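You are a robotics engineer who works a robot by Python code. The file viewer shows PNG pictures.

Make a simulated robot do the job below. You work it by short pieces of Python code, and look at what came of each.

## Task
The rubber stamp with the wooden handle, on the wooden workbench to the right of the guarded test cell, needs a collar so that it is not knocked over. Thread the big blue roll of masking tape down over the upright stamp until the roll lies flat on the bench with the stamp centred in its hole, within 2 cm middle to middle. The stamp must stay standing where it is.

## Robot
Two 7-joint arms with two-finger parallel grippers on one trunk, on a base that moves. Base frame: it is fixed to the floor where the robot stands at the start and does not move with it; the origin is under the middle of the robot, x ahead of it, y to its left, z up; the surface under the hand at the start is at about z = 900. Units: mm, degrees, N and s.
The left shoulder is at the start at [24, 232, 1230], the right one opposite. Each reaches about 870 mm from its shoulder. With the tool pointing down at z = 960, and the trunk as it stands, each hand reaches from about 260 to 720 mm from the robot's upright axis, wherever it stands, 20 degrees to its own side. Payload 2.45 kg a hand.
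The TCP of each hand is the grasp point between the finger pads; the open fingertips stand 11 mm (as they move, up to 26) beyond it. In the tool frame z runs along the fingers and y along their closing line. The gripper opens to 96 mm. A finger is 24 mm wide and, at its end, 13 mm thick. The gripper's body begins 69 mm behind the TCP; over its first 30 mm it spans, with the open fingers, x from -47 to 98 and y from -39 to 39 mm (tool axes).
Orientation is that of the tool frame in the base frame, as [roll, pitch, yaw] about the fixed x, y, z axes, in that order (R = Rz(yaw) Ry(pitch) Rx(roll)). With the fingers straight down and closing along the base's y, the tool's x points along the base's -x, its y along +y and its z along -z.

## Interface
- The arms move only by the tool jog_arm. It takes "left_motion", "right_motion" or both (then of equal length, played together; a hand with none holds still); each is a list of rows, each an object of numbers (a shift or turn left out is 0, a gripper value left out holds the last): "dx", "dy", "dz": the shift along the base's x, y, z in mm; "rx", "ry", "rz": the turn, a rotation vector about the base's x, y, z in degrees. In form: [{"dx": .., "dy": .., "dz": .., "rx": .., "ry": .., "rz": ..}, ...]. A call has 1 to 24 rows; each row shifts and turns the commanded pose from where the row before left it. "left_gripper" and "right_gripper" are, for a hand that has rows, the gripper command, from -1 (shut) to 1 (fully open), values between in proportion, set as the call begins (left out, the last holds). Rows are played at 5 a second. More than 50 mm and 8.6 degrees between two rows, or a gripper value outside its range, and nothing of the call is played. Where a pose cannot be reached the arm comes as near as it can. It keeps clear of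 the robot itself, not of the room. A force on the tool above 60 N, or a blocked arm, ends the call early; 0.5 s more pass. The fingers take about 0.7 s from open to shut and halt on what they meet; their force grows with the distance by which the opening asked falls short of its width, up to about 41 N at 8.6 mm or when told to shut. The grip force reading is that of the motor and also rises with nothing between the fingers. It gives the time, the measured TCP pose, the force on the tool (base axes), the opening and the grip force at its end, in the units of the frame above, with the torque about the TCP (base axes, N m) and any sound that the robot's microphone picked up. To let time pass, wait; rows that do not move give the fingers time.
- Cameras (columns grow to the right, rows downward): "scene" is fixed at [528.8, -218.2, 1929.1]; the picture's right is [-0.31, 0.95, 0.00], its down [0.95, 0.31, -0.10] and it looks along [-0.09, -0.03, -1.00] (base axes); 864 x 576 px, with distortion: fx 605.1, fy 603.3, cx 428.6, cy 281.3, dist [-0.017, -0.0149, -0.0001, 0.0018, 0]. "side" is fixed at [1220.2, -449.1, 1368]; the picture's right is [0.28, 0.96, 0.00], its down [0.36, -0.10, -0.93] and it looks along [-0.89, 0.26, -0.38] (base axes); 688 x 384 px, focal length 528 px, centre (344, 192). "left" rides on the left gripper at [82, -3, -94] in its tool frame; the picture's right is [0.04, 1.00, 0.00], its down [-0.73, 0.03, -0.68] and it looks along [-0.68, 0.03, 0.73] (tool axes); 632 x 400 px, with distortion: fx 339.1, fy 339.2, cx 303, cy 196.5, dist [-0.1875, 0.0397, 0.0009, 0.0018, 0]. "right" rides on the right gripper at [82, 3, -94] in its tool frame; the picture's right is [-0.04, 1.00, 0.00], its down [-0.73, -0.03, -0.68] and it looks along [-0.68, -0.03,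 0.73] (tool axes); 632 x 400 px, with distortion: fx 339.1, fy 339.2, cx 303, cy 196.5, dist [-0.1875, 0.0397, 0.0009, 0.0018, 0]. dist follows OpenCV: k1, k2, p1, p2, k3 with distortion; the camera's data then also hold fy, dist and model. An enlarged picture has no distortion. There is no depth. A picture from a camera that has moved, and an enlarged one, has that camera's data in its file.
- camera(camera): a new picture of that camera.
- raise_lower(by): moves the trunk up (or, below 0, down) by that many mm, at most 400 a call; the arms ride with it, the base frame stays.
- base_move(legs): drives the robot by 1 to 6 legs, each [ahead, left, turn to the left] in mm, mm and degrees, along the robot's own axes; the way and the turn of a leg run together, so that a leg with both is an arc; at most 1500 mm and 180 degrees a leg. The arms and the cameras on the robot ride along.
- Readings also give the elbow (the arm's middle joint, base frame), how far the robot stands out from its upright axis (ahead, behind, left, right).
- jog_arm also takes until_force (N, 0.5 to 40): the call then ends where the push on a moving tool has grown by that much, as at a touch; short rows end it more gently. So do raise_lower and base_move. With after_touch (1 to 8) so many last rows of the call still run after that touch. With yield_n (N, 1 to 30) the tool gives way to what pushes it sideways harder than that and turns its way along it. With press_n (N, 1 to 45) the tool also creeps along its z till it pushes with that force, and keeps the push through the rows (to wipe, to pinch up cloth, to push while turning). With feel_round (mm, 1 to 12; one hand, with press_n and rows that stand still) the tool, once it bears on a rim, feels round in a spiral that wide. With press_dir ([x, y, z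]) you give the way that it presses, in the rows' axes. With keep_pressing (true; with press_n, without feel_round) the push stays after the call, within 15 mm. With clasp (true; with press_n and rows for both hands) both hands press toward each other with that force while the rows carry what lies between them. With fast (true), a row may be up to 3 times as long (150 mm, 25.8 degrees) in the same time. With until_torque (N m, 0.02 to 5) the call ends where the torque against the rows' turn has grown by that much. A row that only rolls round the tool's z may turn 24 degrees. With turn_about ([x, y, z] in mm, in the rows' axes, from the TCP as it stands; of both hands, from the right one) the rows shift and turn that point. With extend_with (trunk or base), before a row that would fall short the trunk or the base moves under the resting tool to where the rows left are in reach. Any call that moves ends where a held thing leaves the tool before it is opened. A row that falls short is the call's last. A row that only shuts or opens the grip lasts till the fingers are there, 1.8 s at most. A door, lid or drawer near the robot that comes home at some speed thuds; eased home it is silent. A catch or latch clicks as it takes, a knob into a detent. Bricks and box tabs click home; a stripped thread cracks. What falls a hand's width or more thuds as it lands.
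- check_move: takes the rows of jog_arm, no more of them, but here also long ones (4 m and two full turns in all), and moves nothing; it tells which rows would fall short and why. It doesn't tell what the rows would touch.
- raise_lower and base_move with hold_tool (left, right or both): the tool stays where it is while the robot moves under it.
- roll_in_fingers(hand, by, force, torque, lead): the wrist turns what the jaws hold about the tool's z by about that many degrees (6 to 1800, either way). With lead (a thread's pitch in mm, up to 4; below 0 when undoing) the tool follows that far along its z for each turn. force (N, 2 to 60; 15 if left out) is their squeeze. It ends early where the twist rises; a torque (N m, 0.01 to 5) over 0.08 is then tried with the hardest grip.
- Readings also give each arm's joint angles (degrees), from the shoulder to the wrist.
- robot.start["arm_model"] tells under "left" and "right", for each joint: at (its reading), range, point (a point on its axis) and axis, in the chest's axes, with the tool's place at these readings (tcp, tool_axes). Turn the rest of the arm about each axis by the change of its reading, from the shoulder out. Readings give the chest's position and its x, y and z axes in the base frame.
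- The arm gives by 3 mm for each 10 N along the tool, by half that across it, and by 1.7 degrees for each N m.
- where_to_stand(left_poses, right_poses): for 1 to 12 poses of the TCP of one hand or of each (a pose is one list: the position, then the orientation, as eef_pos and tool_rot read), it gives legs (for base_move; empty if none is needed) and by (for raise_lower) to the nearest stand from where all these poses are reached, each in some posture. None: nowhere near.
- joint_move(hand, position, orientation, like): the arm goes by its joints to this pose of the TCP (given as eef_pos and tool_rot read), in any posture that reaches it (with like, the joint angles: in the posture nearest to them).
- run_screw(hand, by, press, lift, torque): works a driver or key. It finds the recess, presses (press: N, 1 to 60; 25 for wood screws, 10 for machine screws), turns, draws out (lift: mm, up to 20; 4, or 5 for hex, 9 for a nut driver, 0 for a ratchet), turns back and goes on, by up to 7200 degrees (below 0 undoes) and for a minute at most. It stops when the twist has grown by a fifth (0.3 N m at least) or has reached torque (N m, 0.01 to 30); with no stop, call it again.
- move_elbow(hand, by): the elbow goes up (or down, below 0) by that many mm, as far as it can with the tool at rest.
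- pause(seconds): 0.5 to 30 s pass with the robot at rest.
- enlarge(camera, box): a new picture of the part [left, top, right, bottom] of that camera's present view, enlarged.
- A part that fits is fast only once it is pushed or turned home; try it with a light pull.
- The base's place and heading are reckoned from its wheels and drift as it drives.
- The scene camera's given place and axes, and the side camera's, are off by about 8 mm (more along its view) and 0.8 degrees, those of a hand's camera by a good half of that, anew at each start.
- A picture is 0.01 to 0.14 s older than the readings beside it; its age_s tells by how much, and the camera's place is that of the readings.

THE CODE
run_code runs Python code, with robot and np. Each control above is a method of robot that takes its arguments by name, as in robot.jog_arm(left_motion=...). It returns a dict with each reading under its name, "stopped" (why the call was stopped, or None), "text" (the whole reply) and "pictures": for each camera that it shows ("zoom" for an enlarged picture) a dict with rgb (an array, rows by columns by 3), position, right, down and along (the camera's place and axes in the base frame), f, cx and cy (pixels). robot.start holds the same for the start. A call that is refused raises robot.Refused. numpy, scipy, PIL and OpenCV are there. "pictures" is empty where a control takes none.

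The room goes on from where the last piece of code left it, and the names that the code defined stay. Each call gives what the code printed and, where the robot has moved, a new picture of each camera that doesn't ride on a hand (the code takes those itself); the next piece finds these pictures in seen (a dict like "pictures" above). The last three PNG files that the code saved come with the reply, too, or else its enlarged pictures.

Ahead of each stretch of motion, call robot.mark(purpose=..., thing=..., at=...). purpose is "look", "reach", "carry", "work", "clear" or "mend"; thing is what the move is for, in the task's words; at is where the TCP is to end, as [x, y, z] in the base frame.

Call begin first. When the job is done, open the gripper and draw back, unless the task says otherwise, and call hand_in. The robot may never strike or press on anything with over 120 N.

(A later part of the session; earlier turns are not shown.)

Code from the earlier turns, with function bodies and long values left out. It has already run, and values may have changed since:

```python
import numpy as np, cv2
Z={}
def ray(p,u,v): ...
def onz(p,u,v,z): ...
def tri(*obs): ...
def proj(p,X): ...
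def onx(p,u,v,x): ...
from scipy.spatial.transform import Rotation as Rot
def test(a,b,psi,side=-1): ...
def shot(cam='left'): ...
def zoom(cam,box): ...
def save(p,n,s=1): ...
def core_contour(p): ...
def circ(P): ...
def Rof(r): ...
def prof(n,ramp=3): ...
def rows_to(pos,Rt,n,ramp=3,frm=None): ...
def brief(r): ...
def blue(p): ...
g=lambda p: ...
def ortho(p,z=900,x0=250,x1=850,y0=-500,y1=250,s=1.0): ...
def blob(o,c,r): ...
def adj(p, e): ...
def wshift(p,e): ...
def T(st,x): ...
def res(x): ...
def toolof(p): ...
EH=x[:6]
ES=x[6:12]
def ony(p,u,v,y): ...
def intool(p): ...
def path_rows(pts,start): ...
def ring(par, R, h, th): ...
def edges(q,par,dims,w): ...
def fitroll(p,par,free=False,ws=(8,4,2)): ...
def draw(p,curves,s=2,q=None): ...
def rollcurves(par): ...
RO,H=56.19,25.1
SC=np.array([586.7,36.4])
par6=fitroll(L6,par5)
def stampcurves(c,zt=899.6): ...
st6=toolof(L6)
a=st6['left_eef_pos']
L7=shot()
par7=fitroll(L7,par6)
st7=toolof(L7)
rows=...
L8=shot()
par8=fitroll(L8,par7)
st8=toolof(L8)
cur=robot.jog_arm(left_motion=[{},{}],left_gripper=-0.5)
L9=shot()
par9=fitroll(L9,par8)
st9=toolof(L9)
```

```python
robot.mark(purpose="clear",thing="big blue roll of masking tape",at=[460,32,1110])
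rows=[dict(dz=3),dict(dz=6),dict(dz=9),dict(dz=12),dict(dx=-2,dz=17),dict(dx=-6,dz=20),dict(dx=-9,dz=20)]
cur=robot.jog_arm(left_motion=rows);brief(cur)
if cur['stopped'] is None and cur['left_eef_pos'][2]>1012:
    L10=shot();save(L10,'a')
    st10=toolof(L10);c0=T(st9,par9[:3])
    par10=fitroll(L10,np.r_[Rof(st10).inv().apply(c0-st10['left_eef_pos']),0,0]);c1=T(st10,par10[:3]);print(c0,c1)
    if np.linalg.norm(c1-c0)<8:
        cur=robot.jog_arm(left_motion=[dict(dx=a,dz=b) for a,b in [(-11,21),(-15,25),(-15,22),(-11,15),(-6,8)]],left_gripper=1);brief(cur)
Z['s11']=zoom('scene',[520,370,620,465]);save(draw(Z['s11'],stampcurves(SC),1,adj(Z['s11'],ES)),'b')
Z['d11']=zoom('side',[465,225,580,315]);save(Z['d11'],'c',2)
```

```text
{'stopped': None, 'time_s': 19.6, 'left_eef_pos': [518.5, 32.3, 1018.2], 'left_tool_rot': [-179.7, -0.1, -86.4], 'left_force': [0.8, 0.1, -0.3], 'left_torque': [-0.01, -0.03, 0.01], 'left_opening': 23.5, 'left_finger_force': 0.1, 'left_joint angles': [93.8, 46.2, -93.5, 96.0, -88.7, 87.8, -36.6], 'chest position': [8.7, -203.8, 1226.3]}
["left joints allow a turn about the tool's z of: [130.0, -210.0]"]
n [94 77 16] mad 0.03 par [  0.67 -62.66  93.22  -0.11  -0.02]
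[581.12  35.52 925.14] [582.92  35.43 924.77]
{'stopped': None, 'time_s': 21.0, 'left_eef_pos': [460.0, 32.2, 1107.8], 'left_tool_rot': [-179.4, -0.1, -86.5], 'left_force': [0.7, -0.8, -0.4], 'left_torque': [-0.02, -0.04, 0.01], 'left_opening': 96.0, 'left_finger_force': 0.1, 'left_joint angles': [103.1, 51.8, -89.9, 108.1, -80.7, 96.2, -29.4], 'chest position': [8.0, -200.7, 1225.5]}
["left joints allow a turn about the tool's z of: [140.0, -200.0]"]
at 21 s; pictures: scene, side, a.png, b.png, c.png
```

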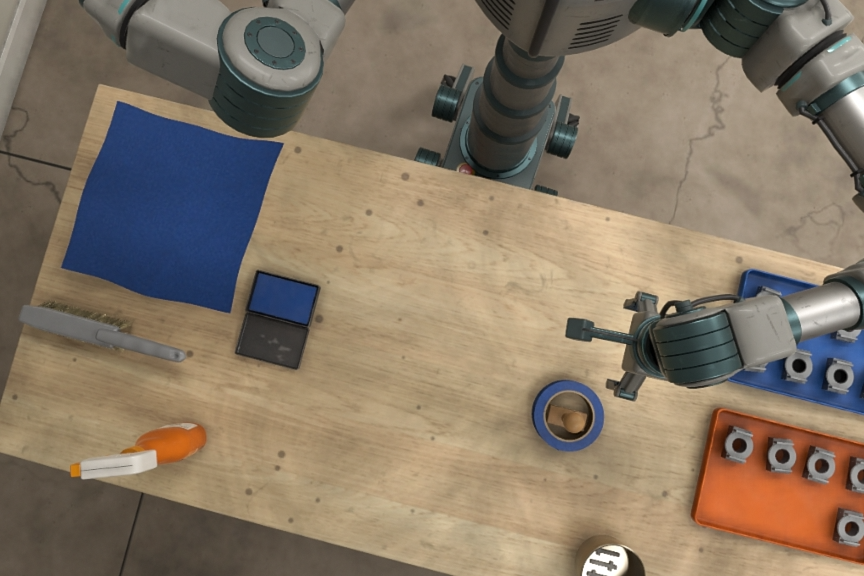

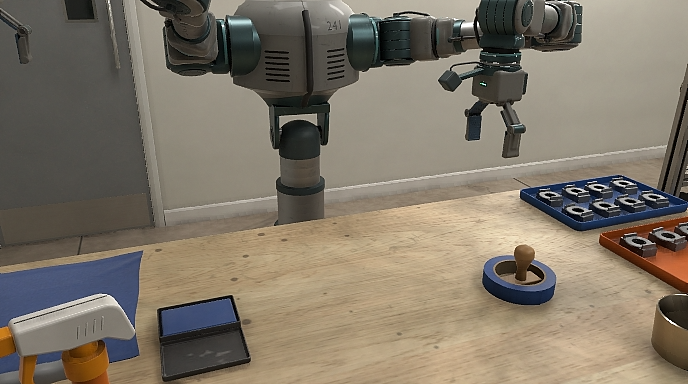

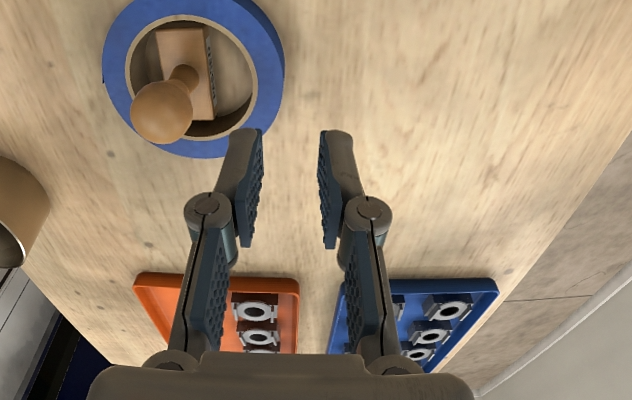

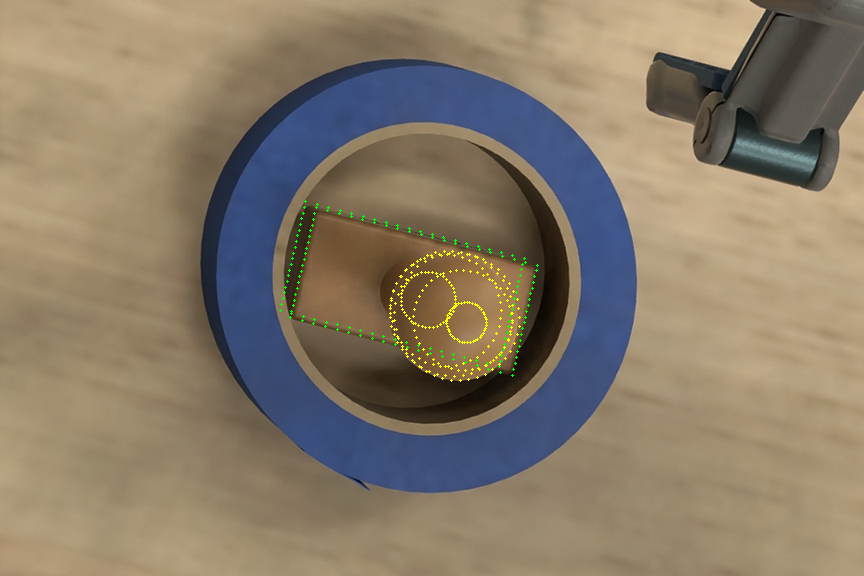

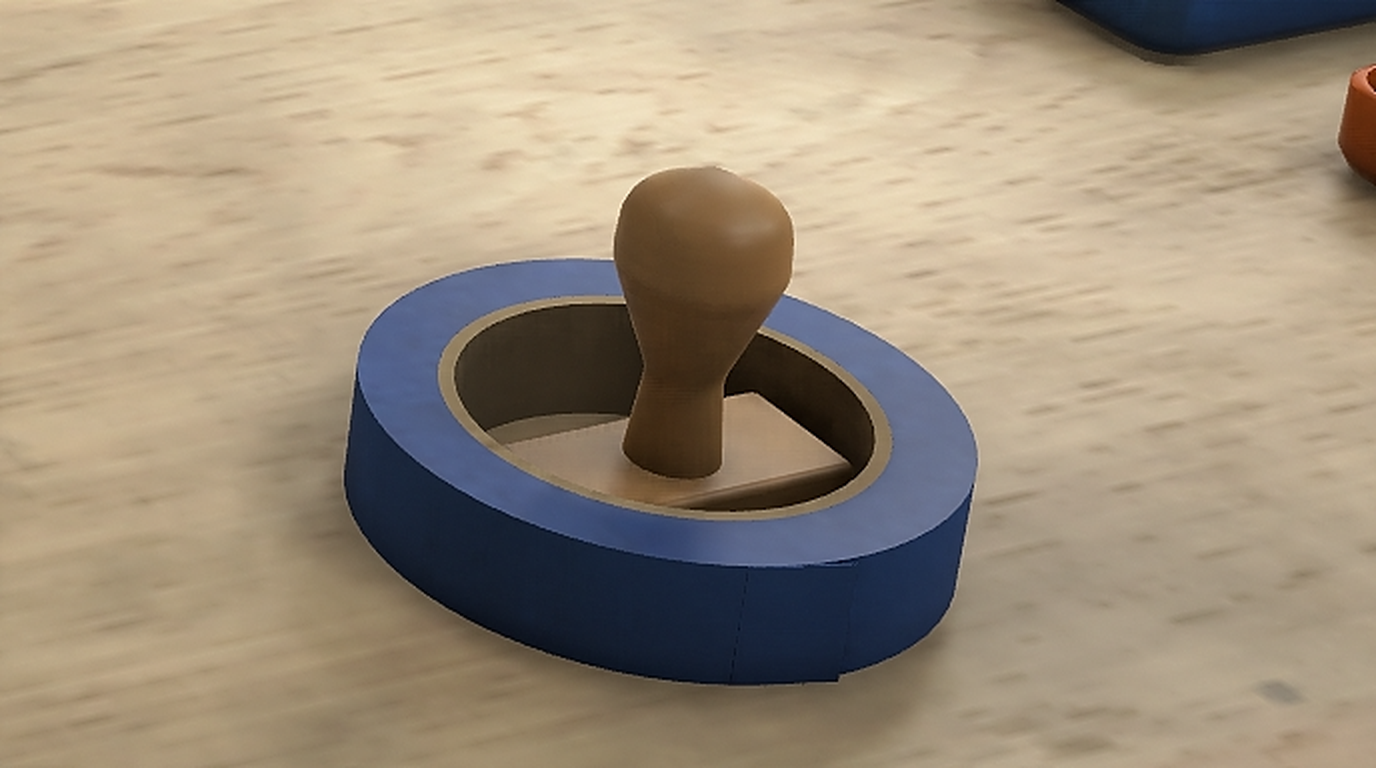

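```python
q=adj(Z['s11'],ES);cc=circ(np.array([onz(q,u,v,924.8) for u,v in core_contour(q)[::5]]));print(cc,np.linalg.norm(cc[0]-SC))
print('knob now',onz(q,456,316,963.4),'at start',onz(adj(Z['ss'],ES),497,324,963.4))
```

```text
(array([581.9,  36.5]), np.float64(41.31), np.float64(0.07)) 4.80104155366319
knob now [586.72  36.55 963.4 ] at start [587.    35.85 963.4 ]
at 21 s; pictures: none, as the robot has not moved
```

Request:
hand_in()

```text
Handed in.
```

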